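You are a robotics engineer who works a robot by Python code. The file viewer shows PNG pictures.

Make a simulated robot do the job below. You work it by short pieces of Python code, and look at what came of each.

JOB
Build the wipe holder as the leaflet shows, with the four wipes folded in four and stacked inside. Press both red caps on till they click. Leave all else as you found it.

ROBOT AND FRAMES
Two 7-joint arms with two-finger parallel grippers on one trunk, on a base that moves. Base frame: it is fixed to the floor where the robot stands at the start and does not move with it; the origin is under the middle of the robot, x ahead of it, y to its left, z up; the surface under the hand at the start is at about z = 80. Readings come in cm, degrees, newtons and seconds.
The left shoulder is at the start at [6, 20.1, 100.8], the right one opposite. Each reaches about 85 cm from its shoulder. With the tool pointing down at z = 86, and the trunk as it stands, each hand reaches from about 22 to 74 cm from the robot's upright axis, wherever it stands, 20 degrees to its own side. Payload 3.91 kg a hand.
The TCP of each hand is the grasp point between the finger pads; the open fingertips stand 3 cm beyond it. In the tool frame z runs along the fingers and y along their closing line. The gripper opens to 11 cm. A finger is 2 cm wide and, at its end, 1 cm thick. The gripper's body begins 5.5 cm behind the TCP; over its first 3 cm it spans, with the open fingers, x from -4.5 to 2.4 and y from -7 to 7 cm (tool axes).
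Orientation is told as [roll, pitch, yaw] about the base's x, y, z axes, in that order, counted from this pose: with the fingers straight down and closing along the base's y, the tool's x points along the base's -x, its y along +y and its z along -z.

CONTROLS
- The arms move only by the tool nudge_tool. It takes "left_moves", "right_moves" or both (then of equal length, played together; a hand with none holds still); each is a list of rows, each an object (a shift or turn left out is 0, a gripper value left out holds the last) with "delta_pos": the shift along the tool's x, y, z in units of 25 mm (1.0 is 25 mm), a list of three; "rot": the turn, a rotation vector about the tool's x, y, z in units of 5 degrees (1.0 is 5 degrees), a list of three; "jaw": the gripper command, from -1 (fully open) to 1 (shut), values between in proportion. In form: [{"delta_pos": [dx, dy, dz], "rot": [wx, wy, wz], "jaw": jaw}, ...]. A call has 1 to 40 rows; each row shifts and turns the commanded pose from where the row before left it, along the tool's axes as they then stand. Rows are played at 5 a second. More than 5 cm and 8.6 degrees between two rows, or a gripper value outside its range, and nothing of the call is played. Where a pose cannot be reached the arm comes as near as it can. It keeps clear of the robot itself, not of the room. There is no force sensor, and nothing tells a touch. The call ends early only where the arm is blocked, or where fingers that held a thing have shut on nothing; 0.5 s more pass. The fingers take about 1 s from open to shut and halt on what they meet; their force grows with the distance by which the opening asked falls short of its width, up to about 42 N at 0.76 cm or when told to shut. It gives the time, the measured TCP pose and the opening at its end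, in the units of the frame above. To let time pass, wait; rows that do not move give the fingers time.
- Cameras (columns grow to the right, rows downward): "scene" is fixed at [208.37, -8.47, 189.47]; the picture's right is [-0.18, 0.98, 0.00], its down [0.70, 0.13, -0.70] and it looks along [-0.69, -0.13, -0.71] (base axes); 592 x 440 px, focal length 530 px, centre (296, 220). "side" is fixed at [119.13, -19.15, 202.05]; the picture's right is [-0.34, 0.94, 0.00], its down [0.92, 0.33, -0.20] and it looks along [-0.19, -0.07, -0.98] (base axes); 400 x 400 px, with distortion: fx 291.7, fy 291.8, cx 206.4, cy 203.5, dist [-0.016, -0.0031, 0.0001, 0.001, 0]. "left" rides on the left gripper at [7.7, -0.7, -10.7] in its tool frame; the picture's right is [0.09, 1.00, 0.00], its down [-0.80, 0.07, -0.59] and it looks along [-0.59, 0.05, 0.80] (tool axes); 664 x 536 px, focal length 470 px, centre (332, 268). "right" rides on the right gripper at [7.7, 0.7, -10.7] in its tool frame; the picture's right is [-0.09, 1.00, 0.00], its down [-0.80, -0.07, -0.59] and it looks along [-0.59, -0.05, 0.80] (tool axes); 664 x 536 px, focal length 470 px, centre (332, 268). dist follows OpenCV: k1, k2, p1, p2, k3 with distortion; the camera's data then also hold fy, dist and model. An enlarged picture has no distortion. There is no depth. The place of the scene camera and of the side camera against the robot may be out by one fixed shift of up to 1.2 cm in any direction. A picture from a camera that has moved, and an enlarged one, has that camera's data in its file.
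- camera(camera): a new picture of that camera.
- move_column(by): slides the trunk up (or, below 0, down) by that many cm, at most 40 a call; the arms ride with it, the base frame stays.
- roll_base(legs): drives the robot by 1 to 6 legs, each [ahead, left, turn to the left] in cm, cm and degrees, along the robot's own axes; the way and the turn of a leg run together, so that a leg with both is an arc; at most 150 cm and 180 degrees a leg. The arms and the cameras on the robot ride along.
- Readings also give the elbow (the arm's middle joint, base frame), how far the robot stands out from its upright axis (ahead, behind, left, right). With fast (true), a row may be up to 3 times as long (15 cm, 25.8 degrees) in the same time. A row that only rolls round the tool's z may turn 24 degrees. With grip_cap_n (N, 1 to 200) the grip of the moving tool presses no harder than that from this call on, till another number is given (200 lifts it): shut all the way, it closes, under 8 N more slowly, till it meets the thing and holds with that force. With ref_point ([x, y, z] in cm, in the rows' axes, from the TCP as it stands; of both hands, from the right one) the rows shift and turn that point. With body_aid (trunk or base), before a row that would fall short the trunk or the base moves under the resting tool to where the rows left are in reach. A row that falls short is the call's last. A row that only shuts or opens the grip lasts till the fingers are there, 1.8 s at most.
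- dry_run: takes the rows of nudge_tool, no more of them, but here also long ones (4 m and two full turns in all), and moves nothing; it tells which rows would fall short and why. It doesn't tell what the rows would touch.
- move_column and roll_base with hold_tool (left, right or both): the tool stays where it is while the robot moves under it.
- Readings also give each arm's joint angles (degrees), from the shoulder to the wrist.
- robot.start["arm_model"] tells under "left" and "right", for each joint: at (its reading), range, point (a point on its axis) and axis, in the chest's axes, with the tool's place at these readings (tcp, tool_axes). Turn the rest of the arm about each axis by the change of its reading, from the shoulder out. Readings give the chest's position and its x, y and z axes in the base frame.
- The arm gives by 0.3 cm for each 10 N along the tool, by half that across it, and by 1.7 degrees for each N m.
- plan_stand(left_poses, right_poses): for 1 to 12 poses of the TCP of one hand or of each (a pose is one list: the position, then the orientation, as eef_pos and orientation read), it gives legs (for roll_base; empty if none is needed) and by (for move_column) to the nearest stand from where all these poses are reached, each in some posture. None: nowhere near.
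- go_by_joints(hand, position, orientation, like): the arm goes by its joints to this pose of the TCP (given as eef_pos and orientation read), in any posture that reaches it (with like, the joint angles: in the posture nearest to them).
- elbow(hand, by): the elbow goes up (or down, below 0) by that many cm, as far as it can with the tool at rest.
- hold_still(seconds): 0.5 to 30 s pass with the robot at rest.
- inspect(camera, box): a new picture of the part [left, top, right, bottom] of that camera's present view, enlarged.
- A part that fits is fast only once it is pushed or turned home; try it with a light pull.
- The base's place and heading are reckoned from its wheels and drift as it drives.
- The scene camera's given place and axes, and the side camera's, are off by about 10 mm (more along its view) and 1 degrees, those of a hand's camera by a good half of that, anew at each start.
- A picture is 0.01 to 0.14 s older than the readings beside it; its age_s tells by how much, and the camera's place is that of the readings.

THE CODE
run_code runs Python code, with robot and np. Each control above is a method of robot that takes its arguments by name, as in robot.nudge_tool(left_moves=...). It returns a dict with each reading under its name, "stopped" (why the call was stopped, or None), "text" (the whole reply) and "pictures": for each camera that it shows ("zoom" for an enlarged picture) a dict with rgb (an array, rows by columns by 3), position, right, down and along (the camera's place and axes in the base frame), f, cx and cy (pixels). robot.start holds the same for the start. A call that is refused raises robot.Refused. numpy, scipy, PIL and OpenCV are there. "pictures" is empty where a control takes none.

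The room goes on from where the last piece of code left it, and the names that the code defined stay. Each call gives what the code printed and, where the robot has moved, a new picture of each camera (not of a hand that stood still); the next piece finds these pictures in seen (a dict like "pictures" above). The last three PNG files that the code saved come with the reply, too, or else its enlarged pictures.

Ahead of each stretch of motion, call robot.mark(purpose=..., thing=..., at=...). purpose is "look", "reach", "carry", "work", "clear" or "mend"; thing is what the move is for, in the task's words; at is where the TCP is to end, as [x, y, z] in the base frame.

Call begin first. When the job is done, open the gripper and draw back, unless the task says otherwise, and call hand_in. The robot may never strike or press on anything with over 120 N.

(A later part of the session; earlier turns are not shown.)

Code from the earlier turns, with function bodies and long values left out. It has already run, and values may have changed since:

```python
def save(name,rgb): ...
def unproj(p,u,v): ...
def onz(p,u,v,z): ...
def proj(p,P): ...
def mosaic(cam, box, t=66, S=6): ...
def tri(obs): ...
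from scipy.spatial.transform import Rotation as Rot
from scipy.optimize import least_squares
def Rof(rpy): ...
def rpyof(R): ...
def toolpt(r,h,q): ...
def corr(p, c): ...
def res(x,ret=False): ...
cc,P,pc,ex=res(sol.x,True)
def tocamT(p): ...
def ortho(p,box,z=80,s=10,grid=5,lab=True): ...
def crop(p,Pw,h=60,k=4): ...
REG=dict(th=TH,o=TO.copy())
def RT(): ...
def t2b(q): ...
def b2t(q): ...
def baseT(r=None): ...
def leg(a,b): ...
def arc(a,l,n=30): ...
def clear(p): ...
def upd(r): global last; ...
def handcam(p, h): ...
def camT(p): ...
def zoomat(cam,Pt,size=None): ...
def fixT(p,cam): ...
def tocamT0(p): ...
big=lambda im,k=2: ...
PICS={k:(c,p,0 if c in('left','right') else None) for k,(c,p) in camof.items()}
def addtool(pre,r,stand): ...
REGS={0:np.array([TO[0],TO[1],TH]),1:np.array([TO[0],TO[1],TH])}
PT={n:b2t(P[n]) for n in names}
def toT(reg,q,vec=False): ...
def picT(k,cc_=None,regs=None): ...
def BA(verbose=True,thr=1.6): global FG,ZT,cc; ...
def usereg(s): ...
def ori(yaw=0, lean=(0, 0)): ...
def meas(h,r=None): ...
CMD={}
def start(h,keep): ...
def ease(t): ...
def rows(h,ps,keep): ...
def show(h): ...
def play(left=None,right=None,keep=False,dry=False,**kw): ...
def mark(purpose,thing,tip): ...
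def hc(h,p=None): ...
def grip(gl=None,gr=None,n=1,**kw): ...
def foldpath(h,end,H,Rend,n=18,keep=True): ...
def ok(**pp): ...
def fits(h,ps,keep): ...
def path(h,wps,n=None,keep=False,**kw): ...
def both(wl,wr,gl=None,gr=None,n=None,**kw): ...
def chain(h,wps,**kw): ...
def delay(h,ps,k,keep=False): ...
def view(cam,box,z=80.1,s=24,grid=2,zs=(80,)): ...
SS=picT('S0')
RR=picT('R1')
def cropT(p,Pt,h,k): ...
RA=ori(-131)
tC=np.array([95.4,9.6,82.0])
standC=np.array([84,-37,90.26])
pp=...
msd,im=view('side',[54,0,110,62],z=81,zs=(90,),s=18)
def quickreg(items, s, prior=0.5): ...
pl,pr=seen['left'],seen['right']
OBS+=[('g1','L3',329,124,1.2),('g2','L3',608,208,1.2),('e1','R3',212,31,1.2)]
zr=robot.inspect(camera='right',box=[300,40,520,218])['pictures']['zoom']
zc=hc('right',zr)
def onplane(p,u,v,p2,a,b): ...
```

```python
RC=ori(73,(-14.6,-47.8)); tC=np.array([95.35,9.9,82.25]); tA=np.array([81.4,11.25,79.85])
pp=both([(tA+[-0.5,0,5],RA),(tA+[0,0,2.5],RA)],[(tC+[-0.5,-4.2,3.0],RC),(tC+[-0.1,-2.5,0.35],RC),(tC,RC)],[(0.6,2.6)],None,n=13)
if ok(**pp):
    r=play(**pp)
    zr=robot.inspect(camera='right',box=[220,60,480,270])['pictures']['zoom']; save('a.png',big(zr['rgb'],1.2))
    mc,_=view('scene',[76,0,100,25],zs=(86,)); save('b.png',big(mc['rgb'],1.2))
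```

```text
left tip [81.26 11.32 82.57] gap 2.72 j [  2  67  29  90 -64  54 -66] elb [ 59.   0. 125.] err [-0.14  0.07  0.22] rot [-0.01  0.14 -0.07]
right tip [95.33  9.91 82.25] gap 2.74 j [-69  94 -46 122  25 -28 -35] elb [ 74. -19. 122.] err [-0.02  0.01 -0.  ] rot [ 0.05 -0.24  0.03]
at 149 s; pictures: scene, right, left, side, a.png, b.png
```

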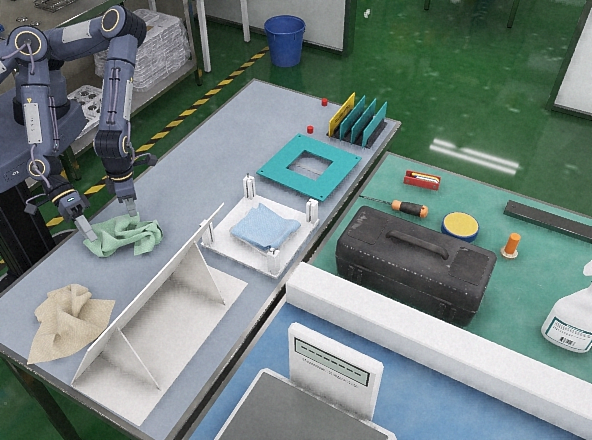

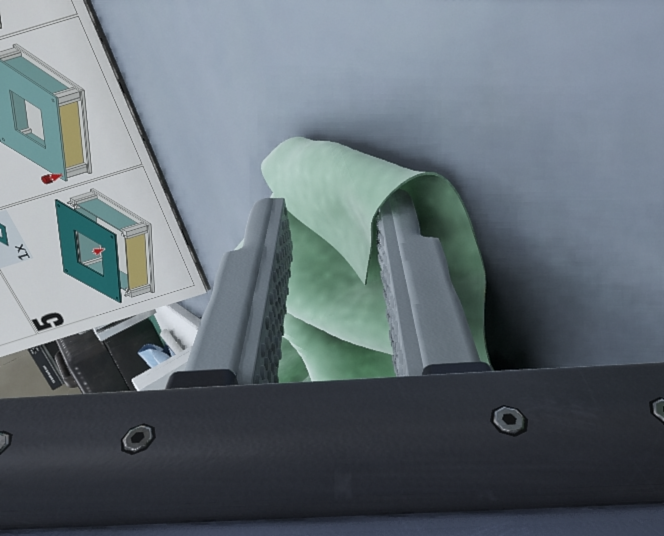

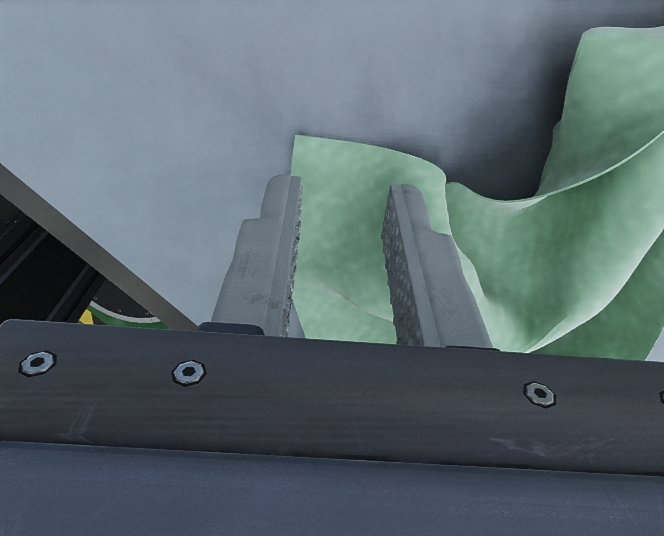

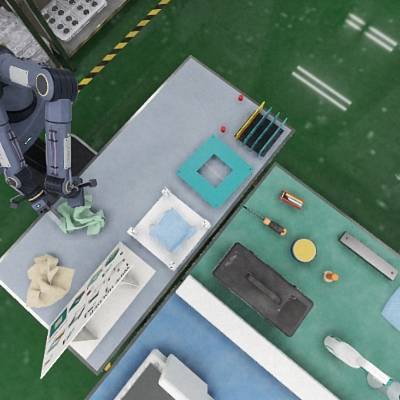

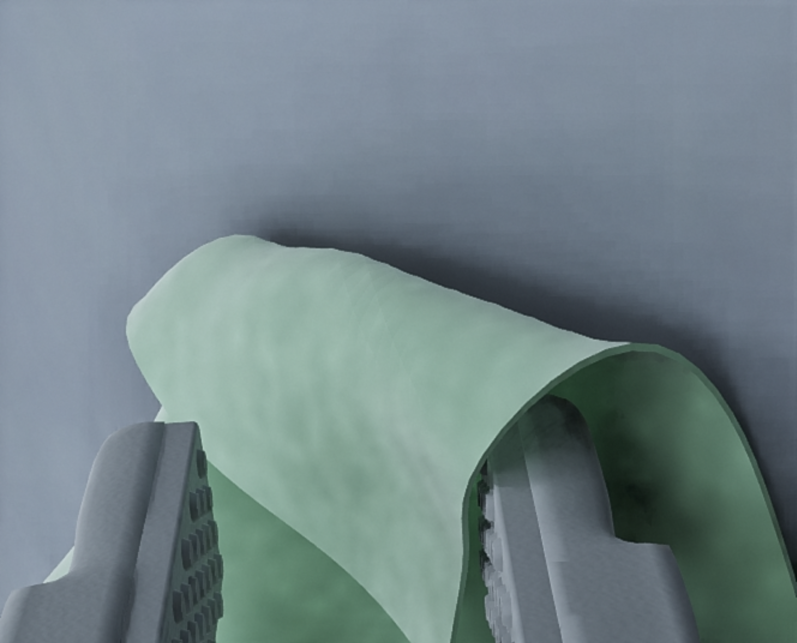

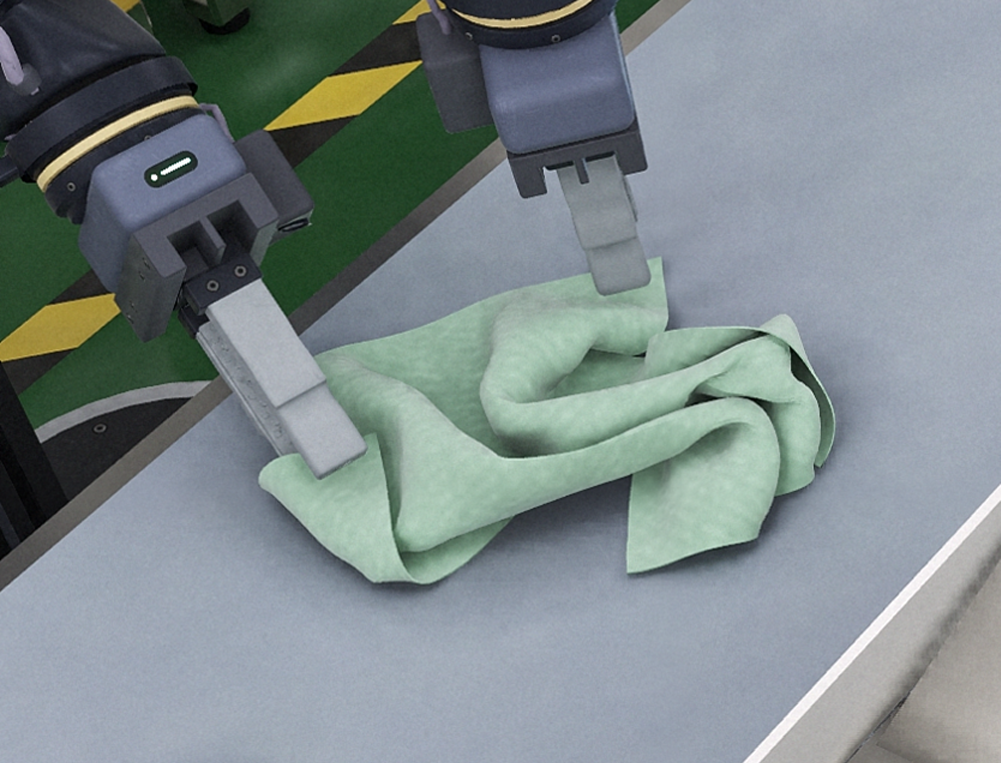

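```python
r=grip(gr=0)
r=play(left=path('left',[(tA,RA)],n=5))
r=grip(gl=0)
mc,_=view('scene',[76,0,100,25],zs=(86,)); save('b.png',big(mc['rgb'],1.2))
```

```text
right tip [95.34  9.93 82.22] gap 0.17 j [-69  93 -46 122  24 -28 -35] elb [ 74. -19. 122.] err [-0.01  0.03 -0.03] rot [-0.34  0.2   0.03]
left tip [81.48 11.24 80.12] gap 3.55 j [  1  70  28  89 -66  51 -66] elb [ 59.   1. 123.] err [ 0.08 -0.01  0.27] rot [ 0.07  0.08 -0.17]
left tip [81.51 11.28 80.13] gap 0.22 j [  2  70  27  89 -66  51 -65] elb [ 59.   1. 123.] err [0.11 0.03 0.28] rot [ 0.37 -0.19  0.03]
at 158 s; pictures: scene, right, left, side, b.png
```

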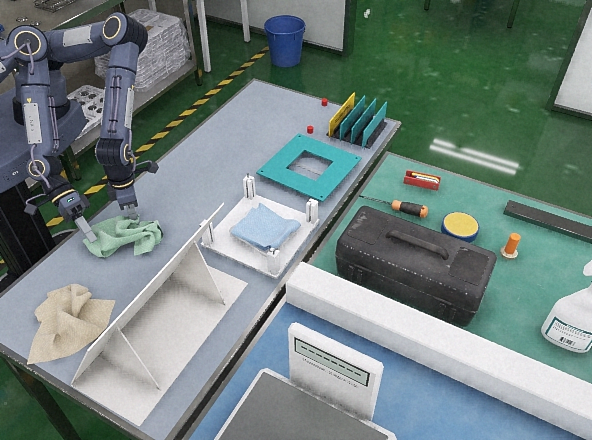

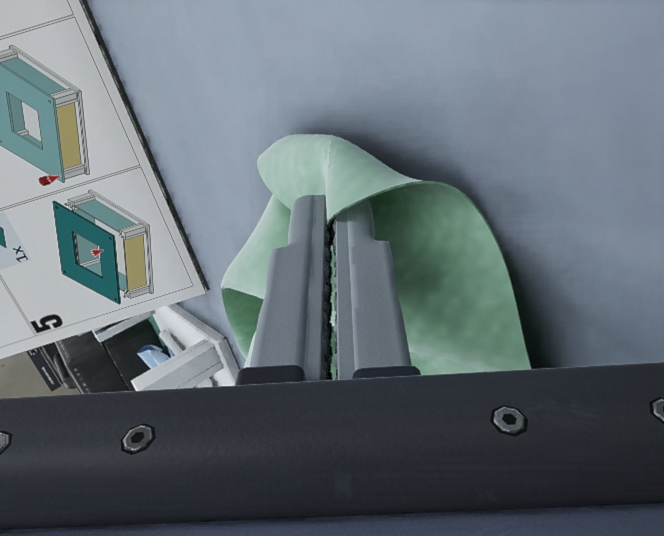

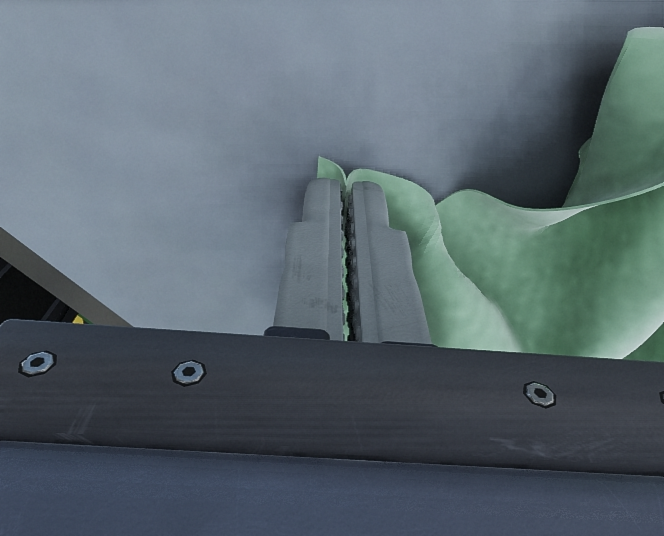

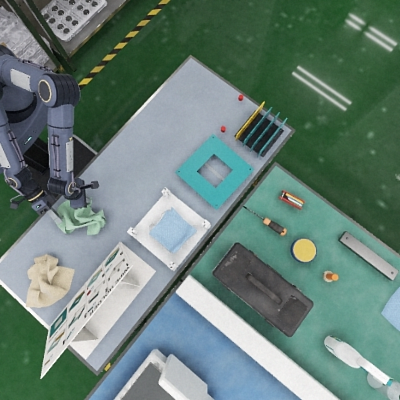

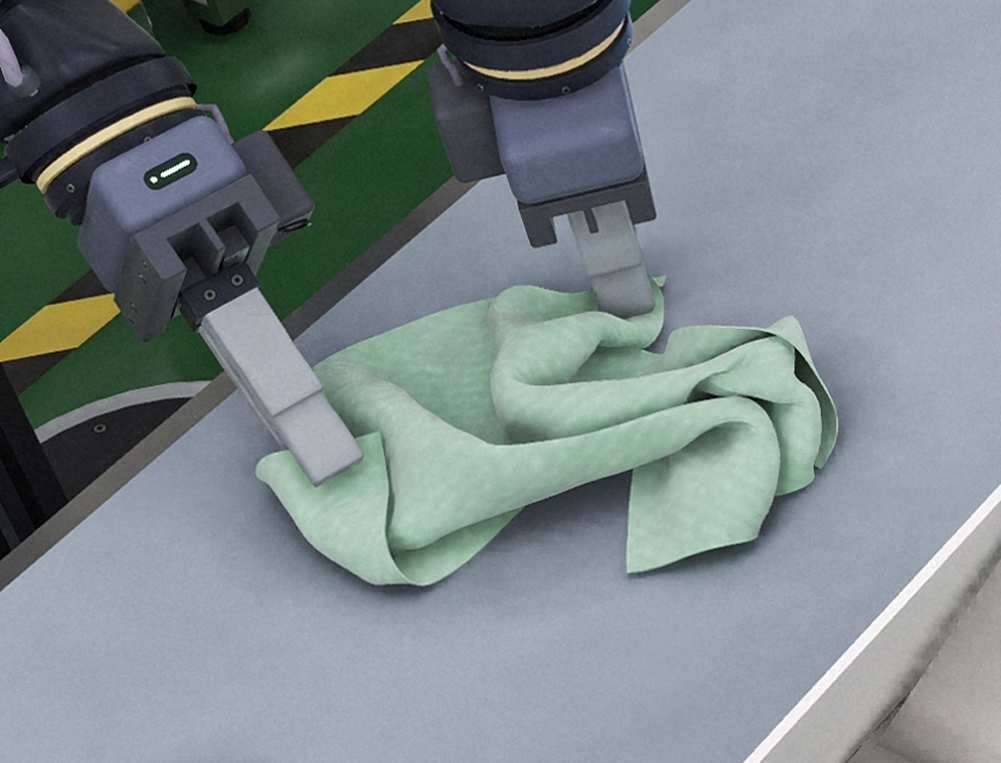

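```python
pp=both([([78,10,88],ori(-120)),([74.5,6.5,99.5],ori(-100)),([72.2,4,109],ori(-90))],
        [([97,9,90],ori(30,(-3,-25))),([97,6,101],ori(-40,(3,-8))),([96,4,110.5],ori(-90))],n=26,keep=True)
print(len(pp['left']),np.round([np.linalg.norm(a[0]-b[0]) for a,b in zip(pp['left'],pp['right'])],1))
if ok(**pp,keep=True):
    mark('work','green wipe',[96,4,110.5])
    r=play(**pp,keep=True)
    mc,_=view('scene',[66,0,102,12],zs=(112,)); save('b.png',big(mc['rgb'],1.0))
    msd,_=view('side',[66,0,102,12],zs=(112,)); save('a.png',big(msd['rgb'],1.0))
```

```text
34 [14.3 14.4 14.7 15.  15.4 15.9 16.5 17.  17.6 18.2 18.7 19.2 19.6 19.9 20.3 20.7 21.  21.4 21.7 22.  22.3 22.7 22.9 23.1 23.3 23.4 23.5 23.6 23.7 23.7 23.8
 23.8 23.8 23.8]
left tip [ 72.22   3.9  109.  ] gap 0.22 j [  9  23  41 102 -33  74 -46] elb [ 51. -18. 141.] err [ 0.02 -0.1   0.  ] rot [-0.1  -0.3   0.03]
right tip [ 96.01   4.02 110.47] gap 0.17 j [-78  52 -90 101  33  76  72] elb [ 87. -25. 141.] err [ 0.01  0.02 -0.03] rot [ 0.2  -0.1   0.23]
at 166 s; pictures: scene, right, left, side, b.png, a.png
```

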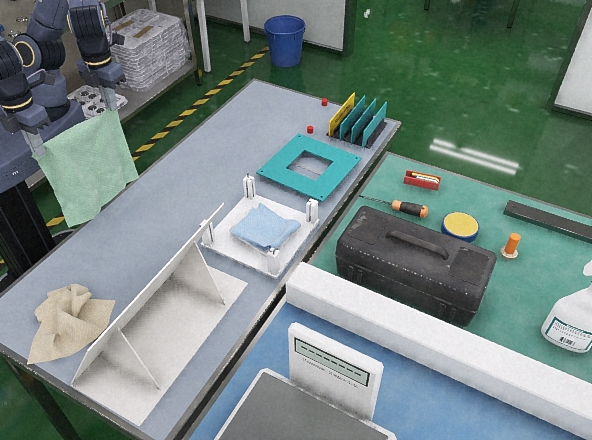

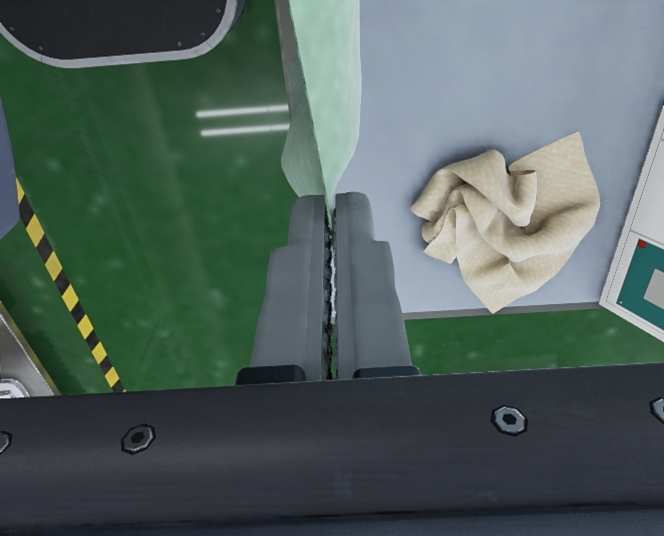

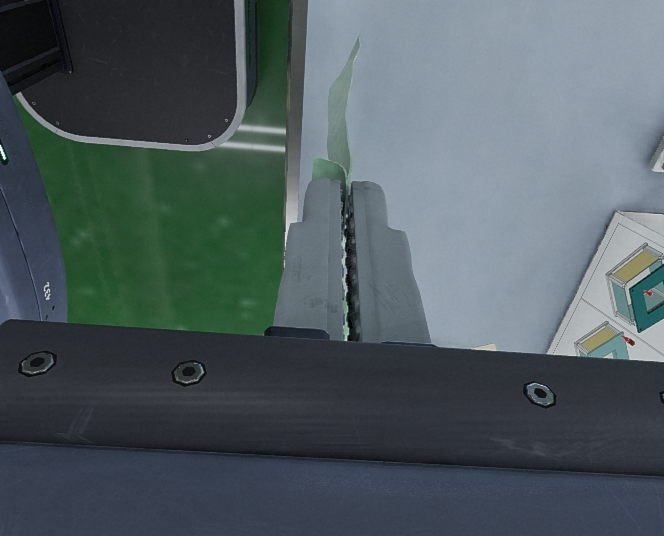

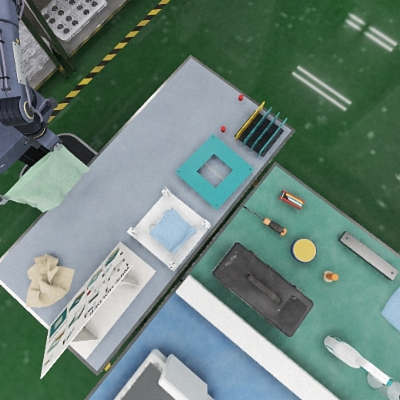

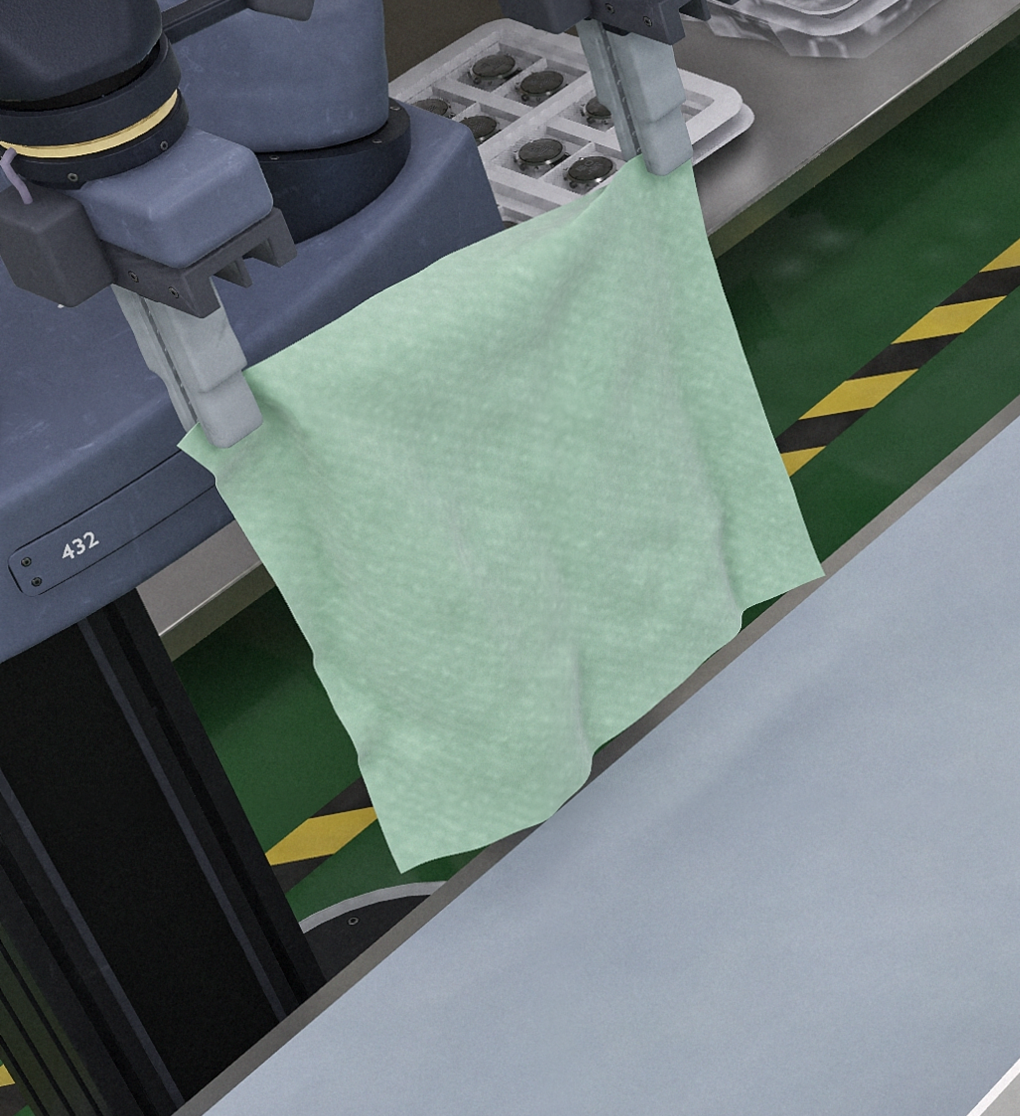

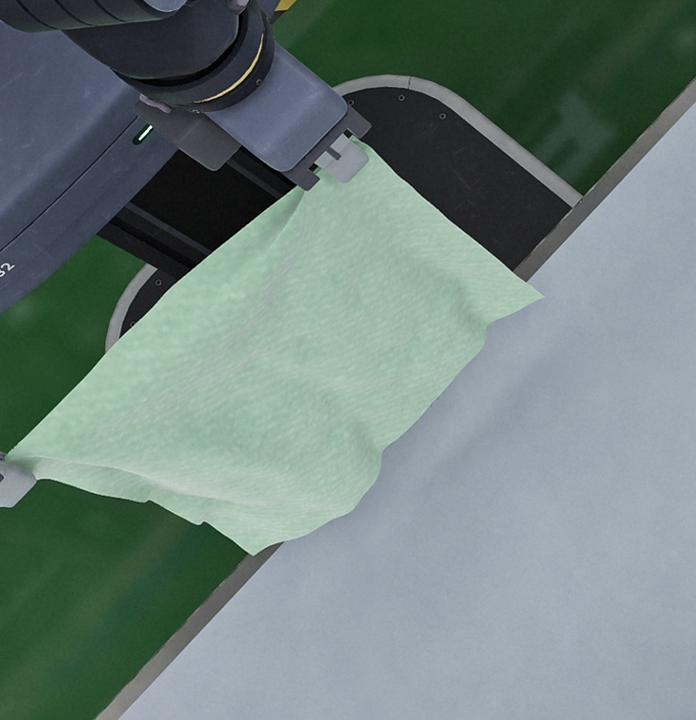

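```python
for nm,c,s in [('bl',(824,575),(543,296)),('br',(401,873),(254,555)),('tr',(177,445),(0,470))]:
    print(nm,tri([(mc,*c),(msd,*s)]))
wl=[([72.2,-2,105.5],None),([72.2,-2,100],None),([72.2,6,94],None),([72.2,15,91.3],None),([72.2,22,90.5],None)]
wr=[(np.array(p)+[23.8,0,1.6],None) for p,_ in wl]
pp=both(wl,wr,n=24)
if ok(**pp):
    r=play(**pp)
    mc,_=view('scene',[66,0,102,26],zs=(94,)); save('b.png',big(mc['rgb'],1.0))
    msd,im=view('side',[64,-2,104,28],zs=(94,)); save('a.png',im)
```

```text
bl (array([70.99,  5.31, 84.73]), np.float64(0.06942417860483827))
br (array([96.3 ,  3.  , 85.34]), np.float64(0.007648382440334724))
tr (array([ 96.47,   1.62, 109.04]), np.float64(0.3555594225795739))
left tip [72.19 22.08 90.52] gap 0.22 j [  6  61  28  70 -49  66 -54] elb [ 56.  -1. 127.] err [-0.01  0.08  0.02] rot [ 0.1  0.2 -0.1]
right tip [96.04 21.95 92.04] gap 0.17 j [-40  75 -66  70  47  66  73] elb [ 88.  -6. 128.] err [ 0.04 -0.05 -0.06] rot [-0.1 -0.  -0. ]
at 171 s; pictures: scene, right, left, side, b.png, a.png
```

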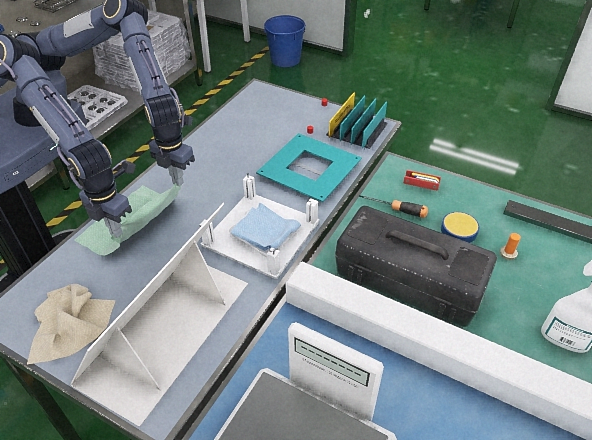

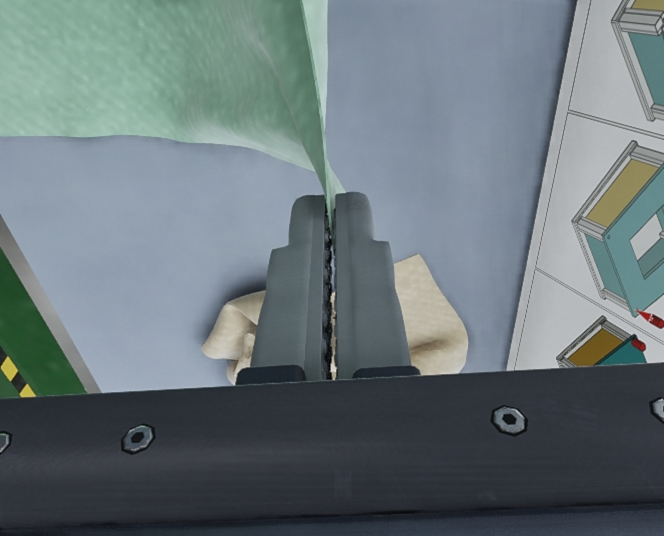

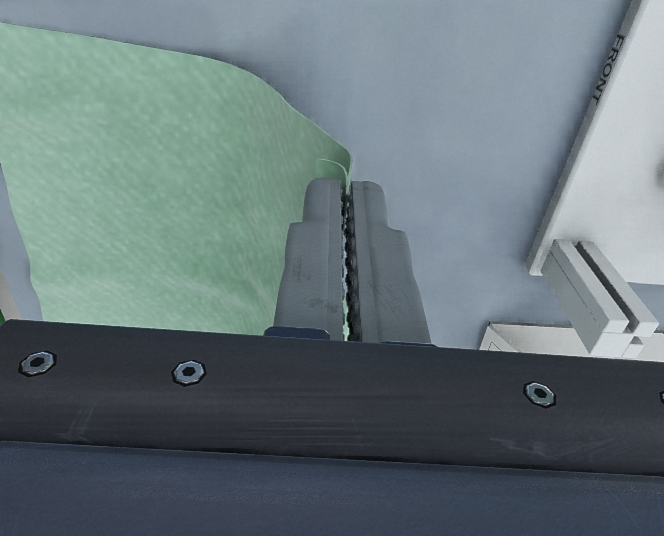

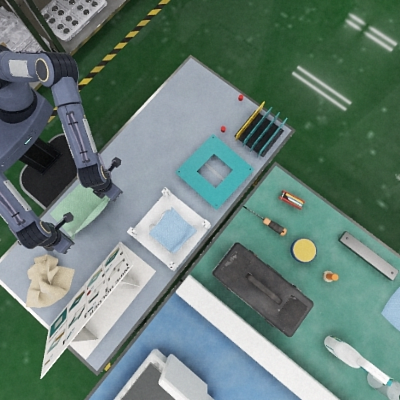

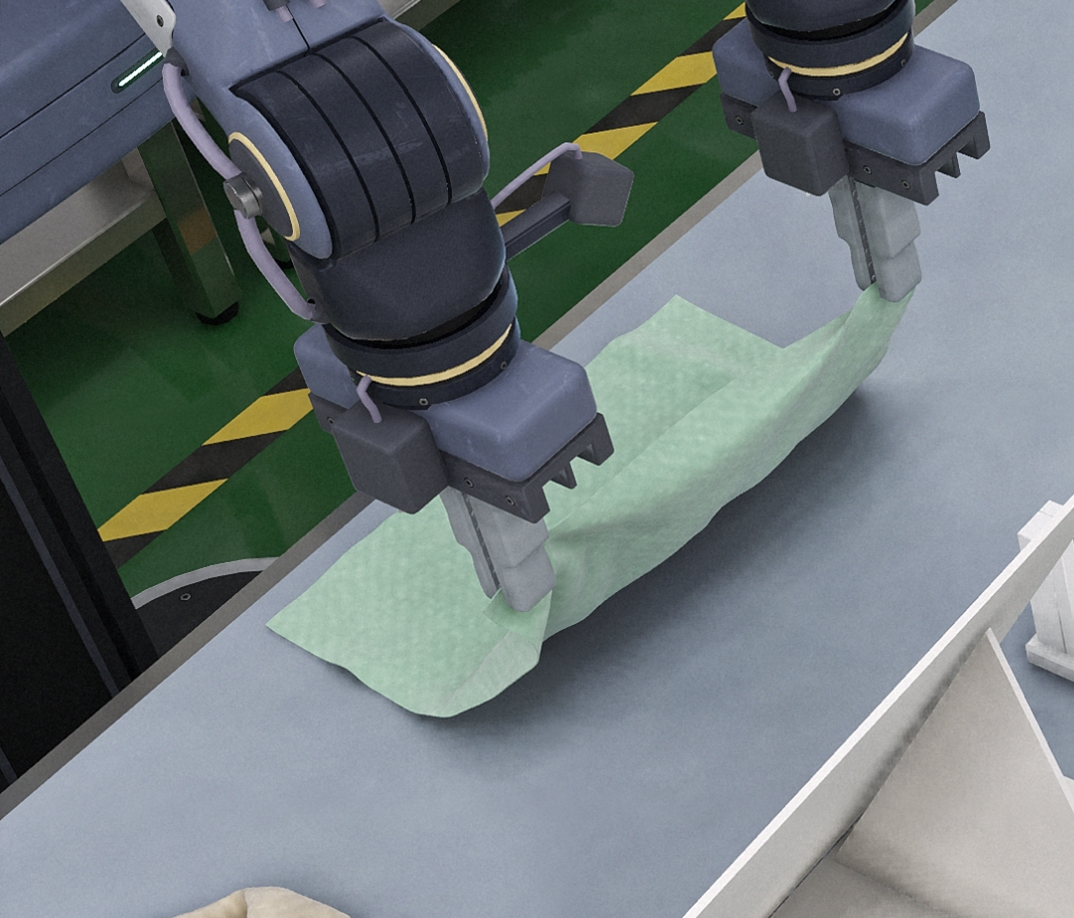

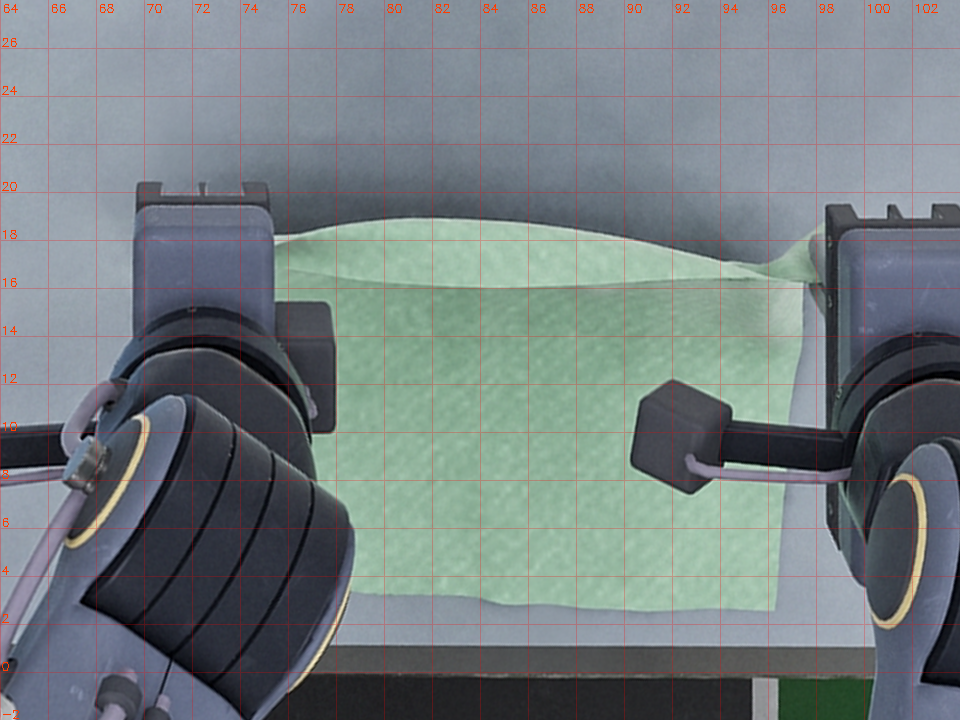

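```python
cl=onz(mc,677,296,80.15); cr=onz(mc,266,626,80.15); print(cl,cr)
eL=np.array([cl[0]+1.5,cl[1]+4.5,82.0]); eR=np.array([cr[0]-2.2,cr[1]+2.7,82.0])
print(eL,eR,np.linalg.norm(eL-eR))
```

```text
[69.55  4.25 80.15] [96.29  2.84 80.15]
[71.05  8.75 82.  ] [94.09  5.54 82.  ] 23.26296929513119
at 171 s; pictures: none, as the robot has not moved
```

```python
eL=np.array([70.8,8.6,81.8]); eR=np.array([94.3,5.6,81.8])
pp=both([([71.8,17.5,90.3],ori(-91,(0,-5))),([71.2,12.3,86.8],ori(-92,(0,-18))),(eL,ori(-93,(0,-28)))],
        [([95.5,16.3,92.0],ori(-91,(0,-5))),([94.8,10.0,87.6],ori(-92,(0,-18))),(eR,ori(-93,(0,-28)))],n=16)
print(np.round([np.linalg.norm(a[0]-b[0]) for a,b in zip(pp['left'],pp['right'])],1))
if ok(**pp):
    r=play(**pp)
    mc,_=view('scene',[66,0,102,24],zs=(86,)); save('b.png',big(mc['rgb'],1.0))
    msd,im=view('side',[64,-2,104,24],zs=(84,)); save('a.png',im)
```

```text
[23.9 23.9 23.9 23.8 23.8 23.8 23.8 23.8 23.7 23.7 23.7 23.7 23.7 23.7 23.7 23.7]
left tip [70.73  8.65 81.81] gap 0.22 j [   8   57   15  124 -134   41   33] elb [ 54.  -3. 129.] err [-0.07  0.05  0.01] rot [-0.08 -0.2   0.18]
right tip [94.29  5.56 81.81] gap 0.17 j [-64  84 -54 127 142  34  -3] elb [ 77. -16. 126.] err [-0.01 -0.04  0.01] rot [-0.26  0.2  -0.11]
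at 174 s; pictures: scene, right, left, side, b.png, a.png
```

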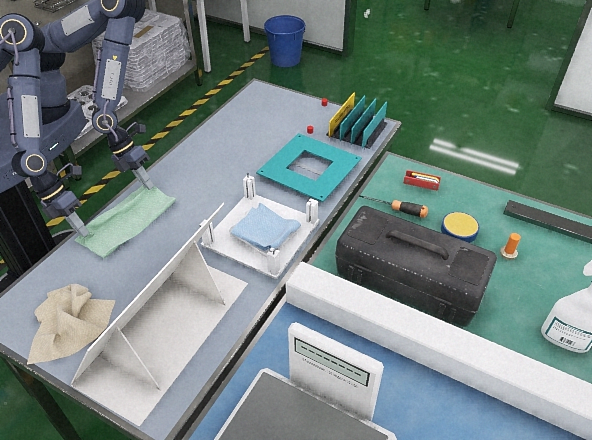

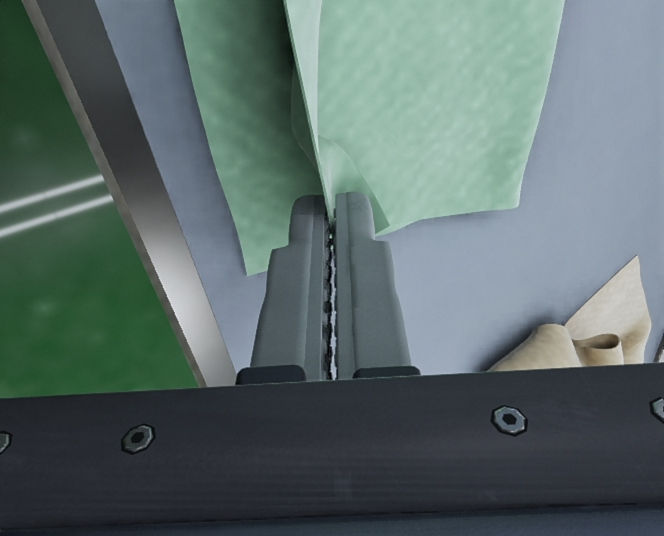

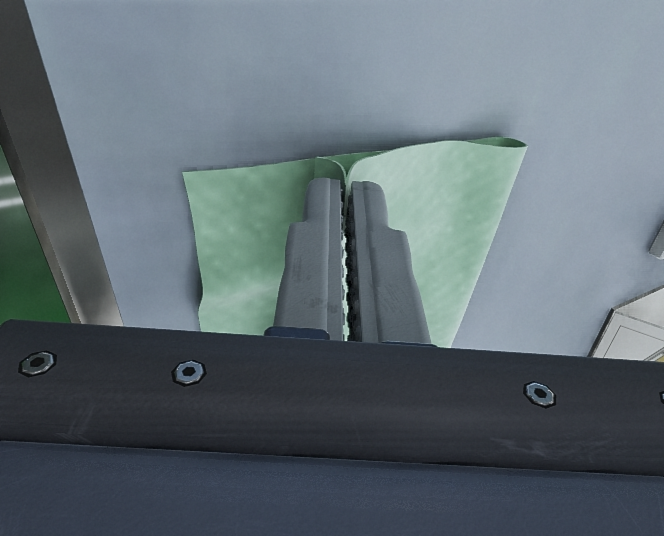

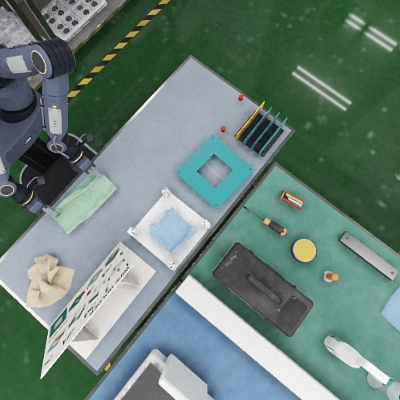

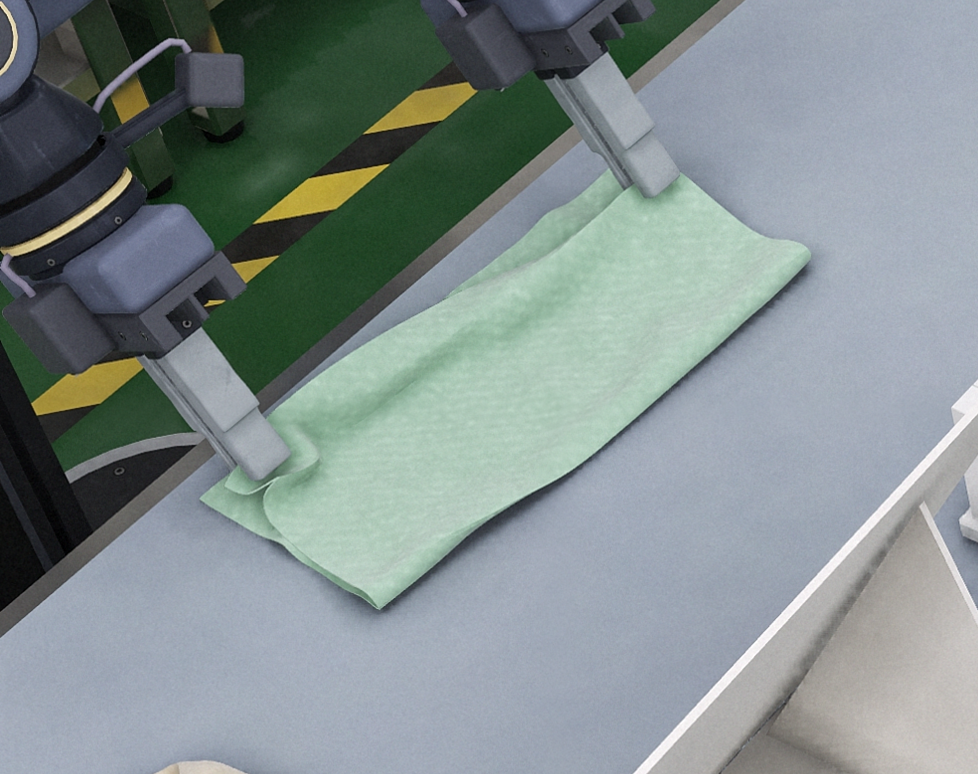

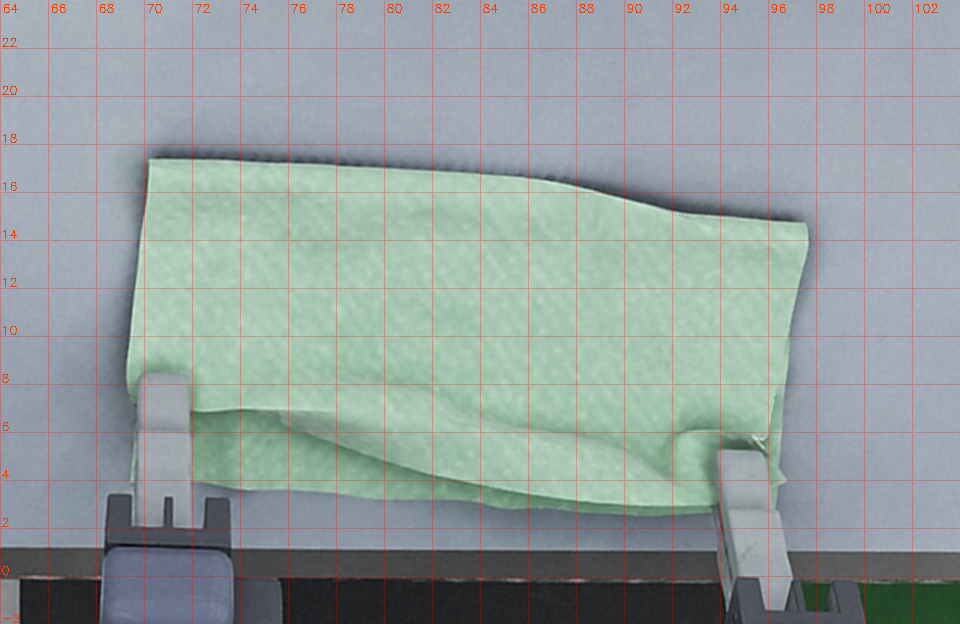

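```python
eL2=np.array([70.9,9.0,81.6]); eR2=np.array([94.6,7.0,81.6])
pp=both([([71,10.2,83.5],ori(-92,(0,-22))),(eL2,ori(-93,(0,-28)))],[([94.8,11,86.3],ori(-92,(0,-18))),(eR2,ori(-93,(0,-30)))],n=11)
if ok(**pp):
    r=play(**pp)
    mc,_=view('scene',[66,0,102,24],zs=(86,)); save('b.png',big(mc['rgb'],1.0))
    msd,im=view('side',[64,-2,104,24],zs=(84,)); save('a.png',im)
```

```text
left tip [70.87  9.01 81.61] gap 0.22 j [   6   57   14  123 -134   41   34] elb [ 55.  -3. 129.] err [-0.03  0.01  0.01] rot [ 0.14  0.19 -0.22]
right tip [94.56  7.06 81.62] gap 0.17 j [-12  59   0 126  38 -39  62] elb [105.  -3. 131.] err [-0.04  0.06  0.02] rot [ 0.23 -0.01 -0.08]
at 178 s; pictures: scene, right, side, b.png, a.png
```

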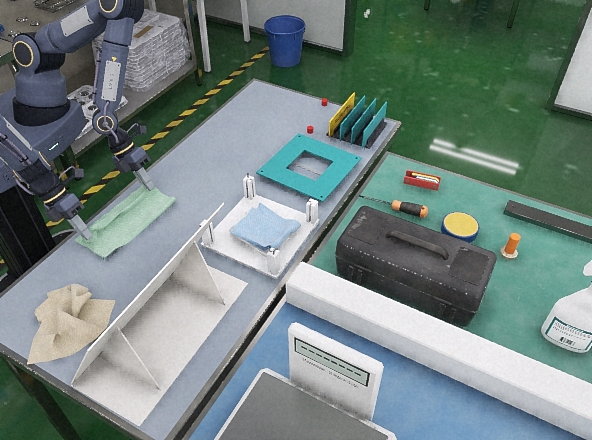

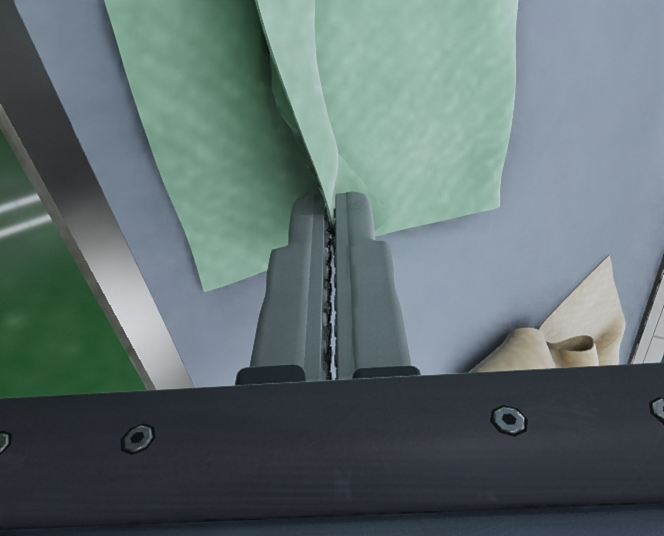

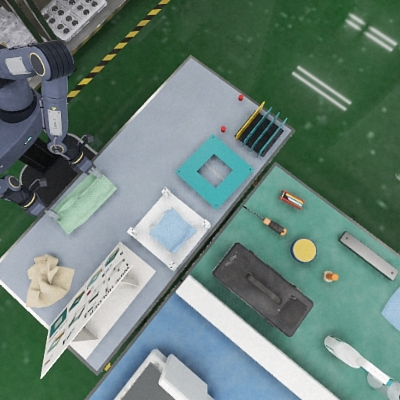

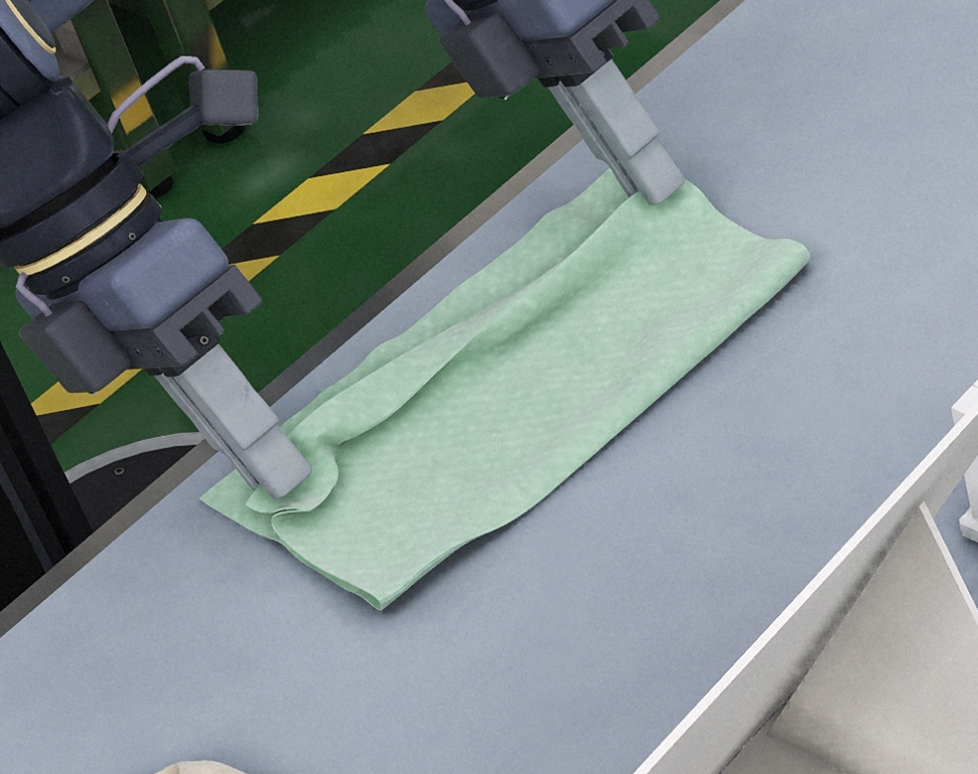

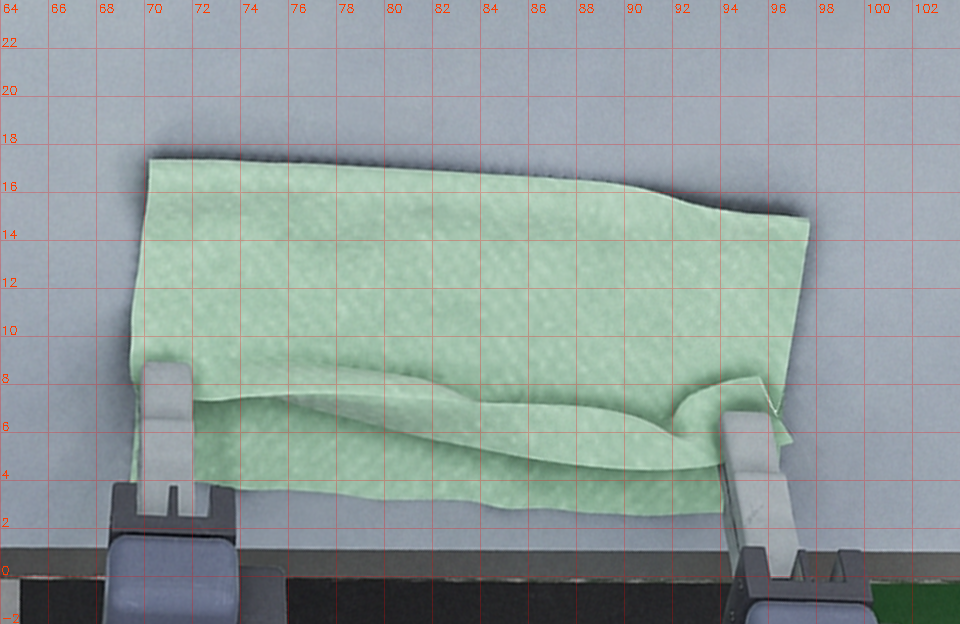

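```python
mark('mend','green wipe',[94.5,5.5,82])
pp=both([([71.3,13,87],ori(-92,(0,-14))),([71.7,20.3,88.3],ori(-92,(0,4)))],[([95,12,88.3],ori(-92,(0,-14))),([95.5,20.5,89.0],ori(-92,(0,4)))],n=12)
if ok(**pp):
    r=play(**pp)
    mc,_=view('scene',[66,0,102,24],zs=(90,)); save('b.png',big(mc['rgb'],1.0))
```

```text
left tip [71.69 20.27 88.25] gap 0.22 j [  6  62  24  71 -46  65 -58] elb [ 56.  -1. 126.] err [-0.01 -0.03 -0.05] rot [0.2  0.03 0.13]
right tip [95.52 20.49 88.93] gap 0.17 j [-38  76 -61  69  44  66  77] elb [ 88.  -5. 127.] err [ 0.02 -0.01 -0.07] rot [-0.01 -0.16 -0.17]
at 182 s; pictures: scene, right, left, side, b.png
```

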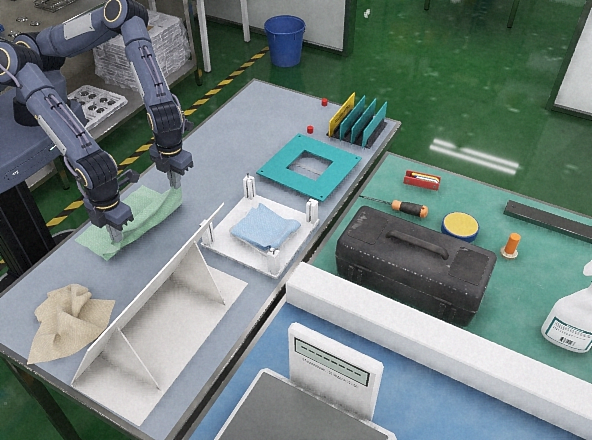

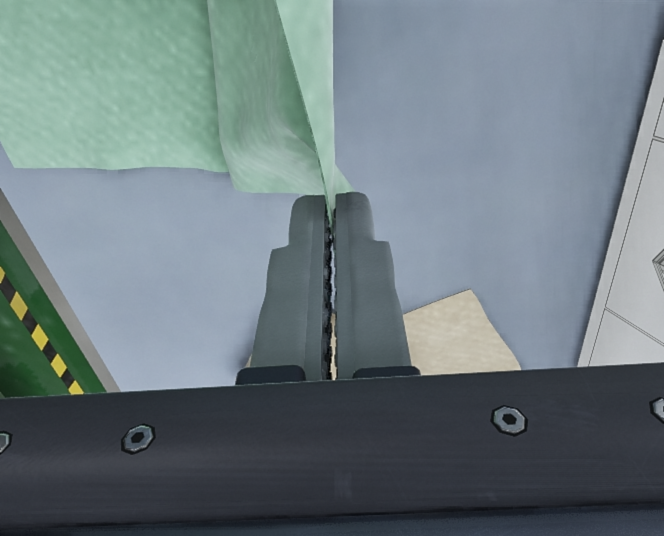

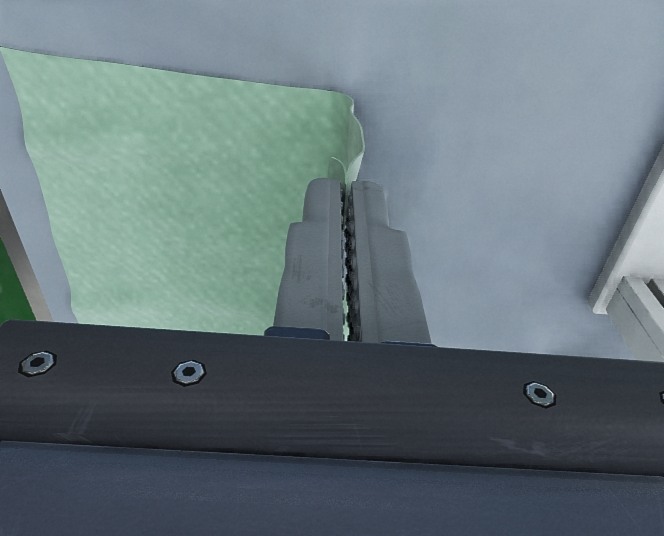

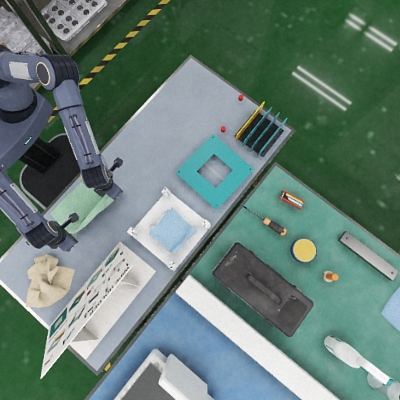

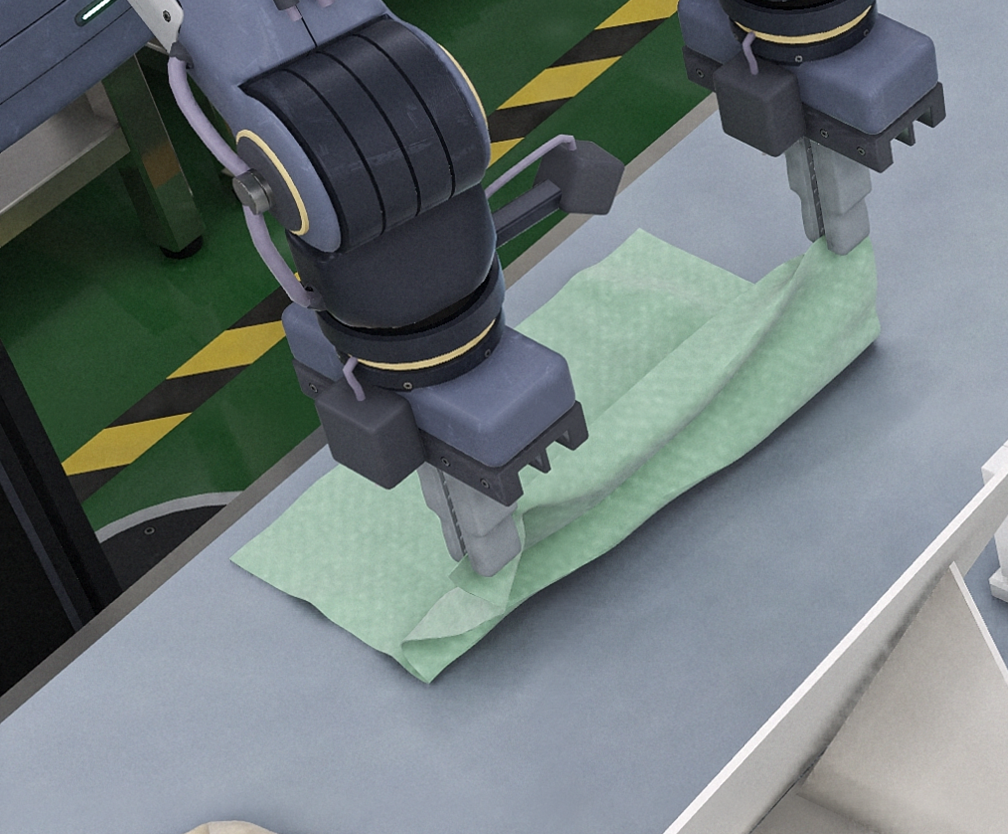

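```python
print('crease R',onz(mc,430,683,80.3),'corner R',onz(mc,231,558,80.15),'crease L',onz(mc,877,340,80.4),'corner L',onz(mc,639,229,80.15), onz(mc,620,540,80.4))
print(onz(hc('right'),224,171,80.5))
z=zoomat('scene',[96,17,83],size=60)['rgb']; save('c.png',big(z,1.6))
```

```text
crease R [97.45 16.23 80.3 ] corner R [96.17  2.78 80.15] crease L [70.41 20.02 80.4 ] corner L [69.54  4.11 80.15] [86.8  17.91 80.4 ]
[97.29 14.15 80.5 ]
at 182 s; pictures: c.png
```

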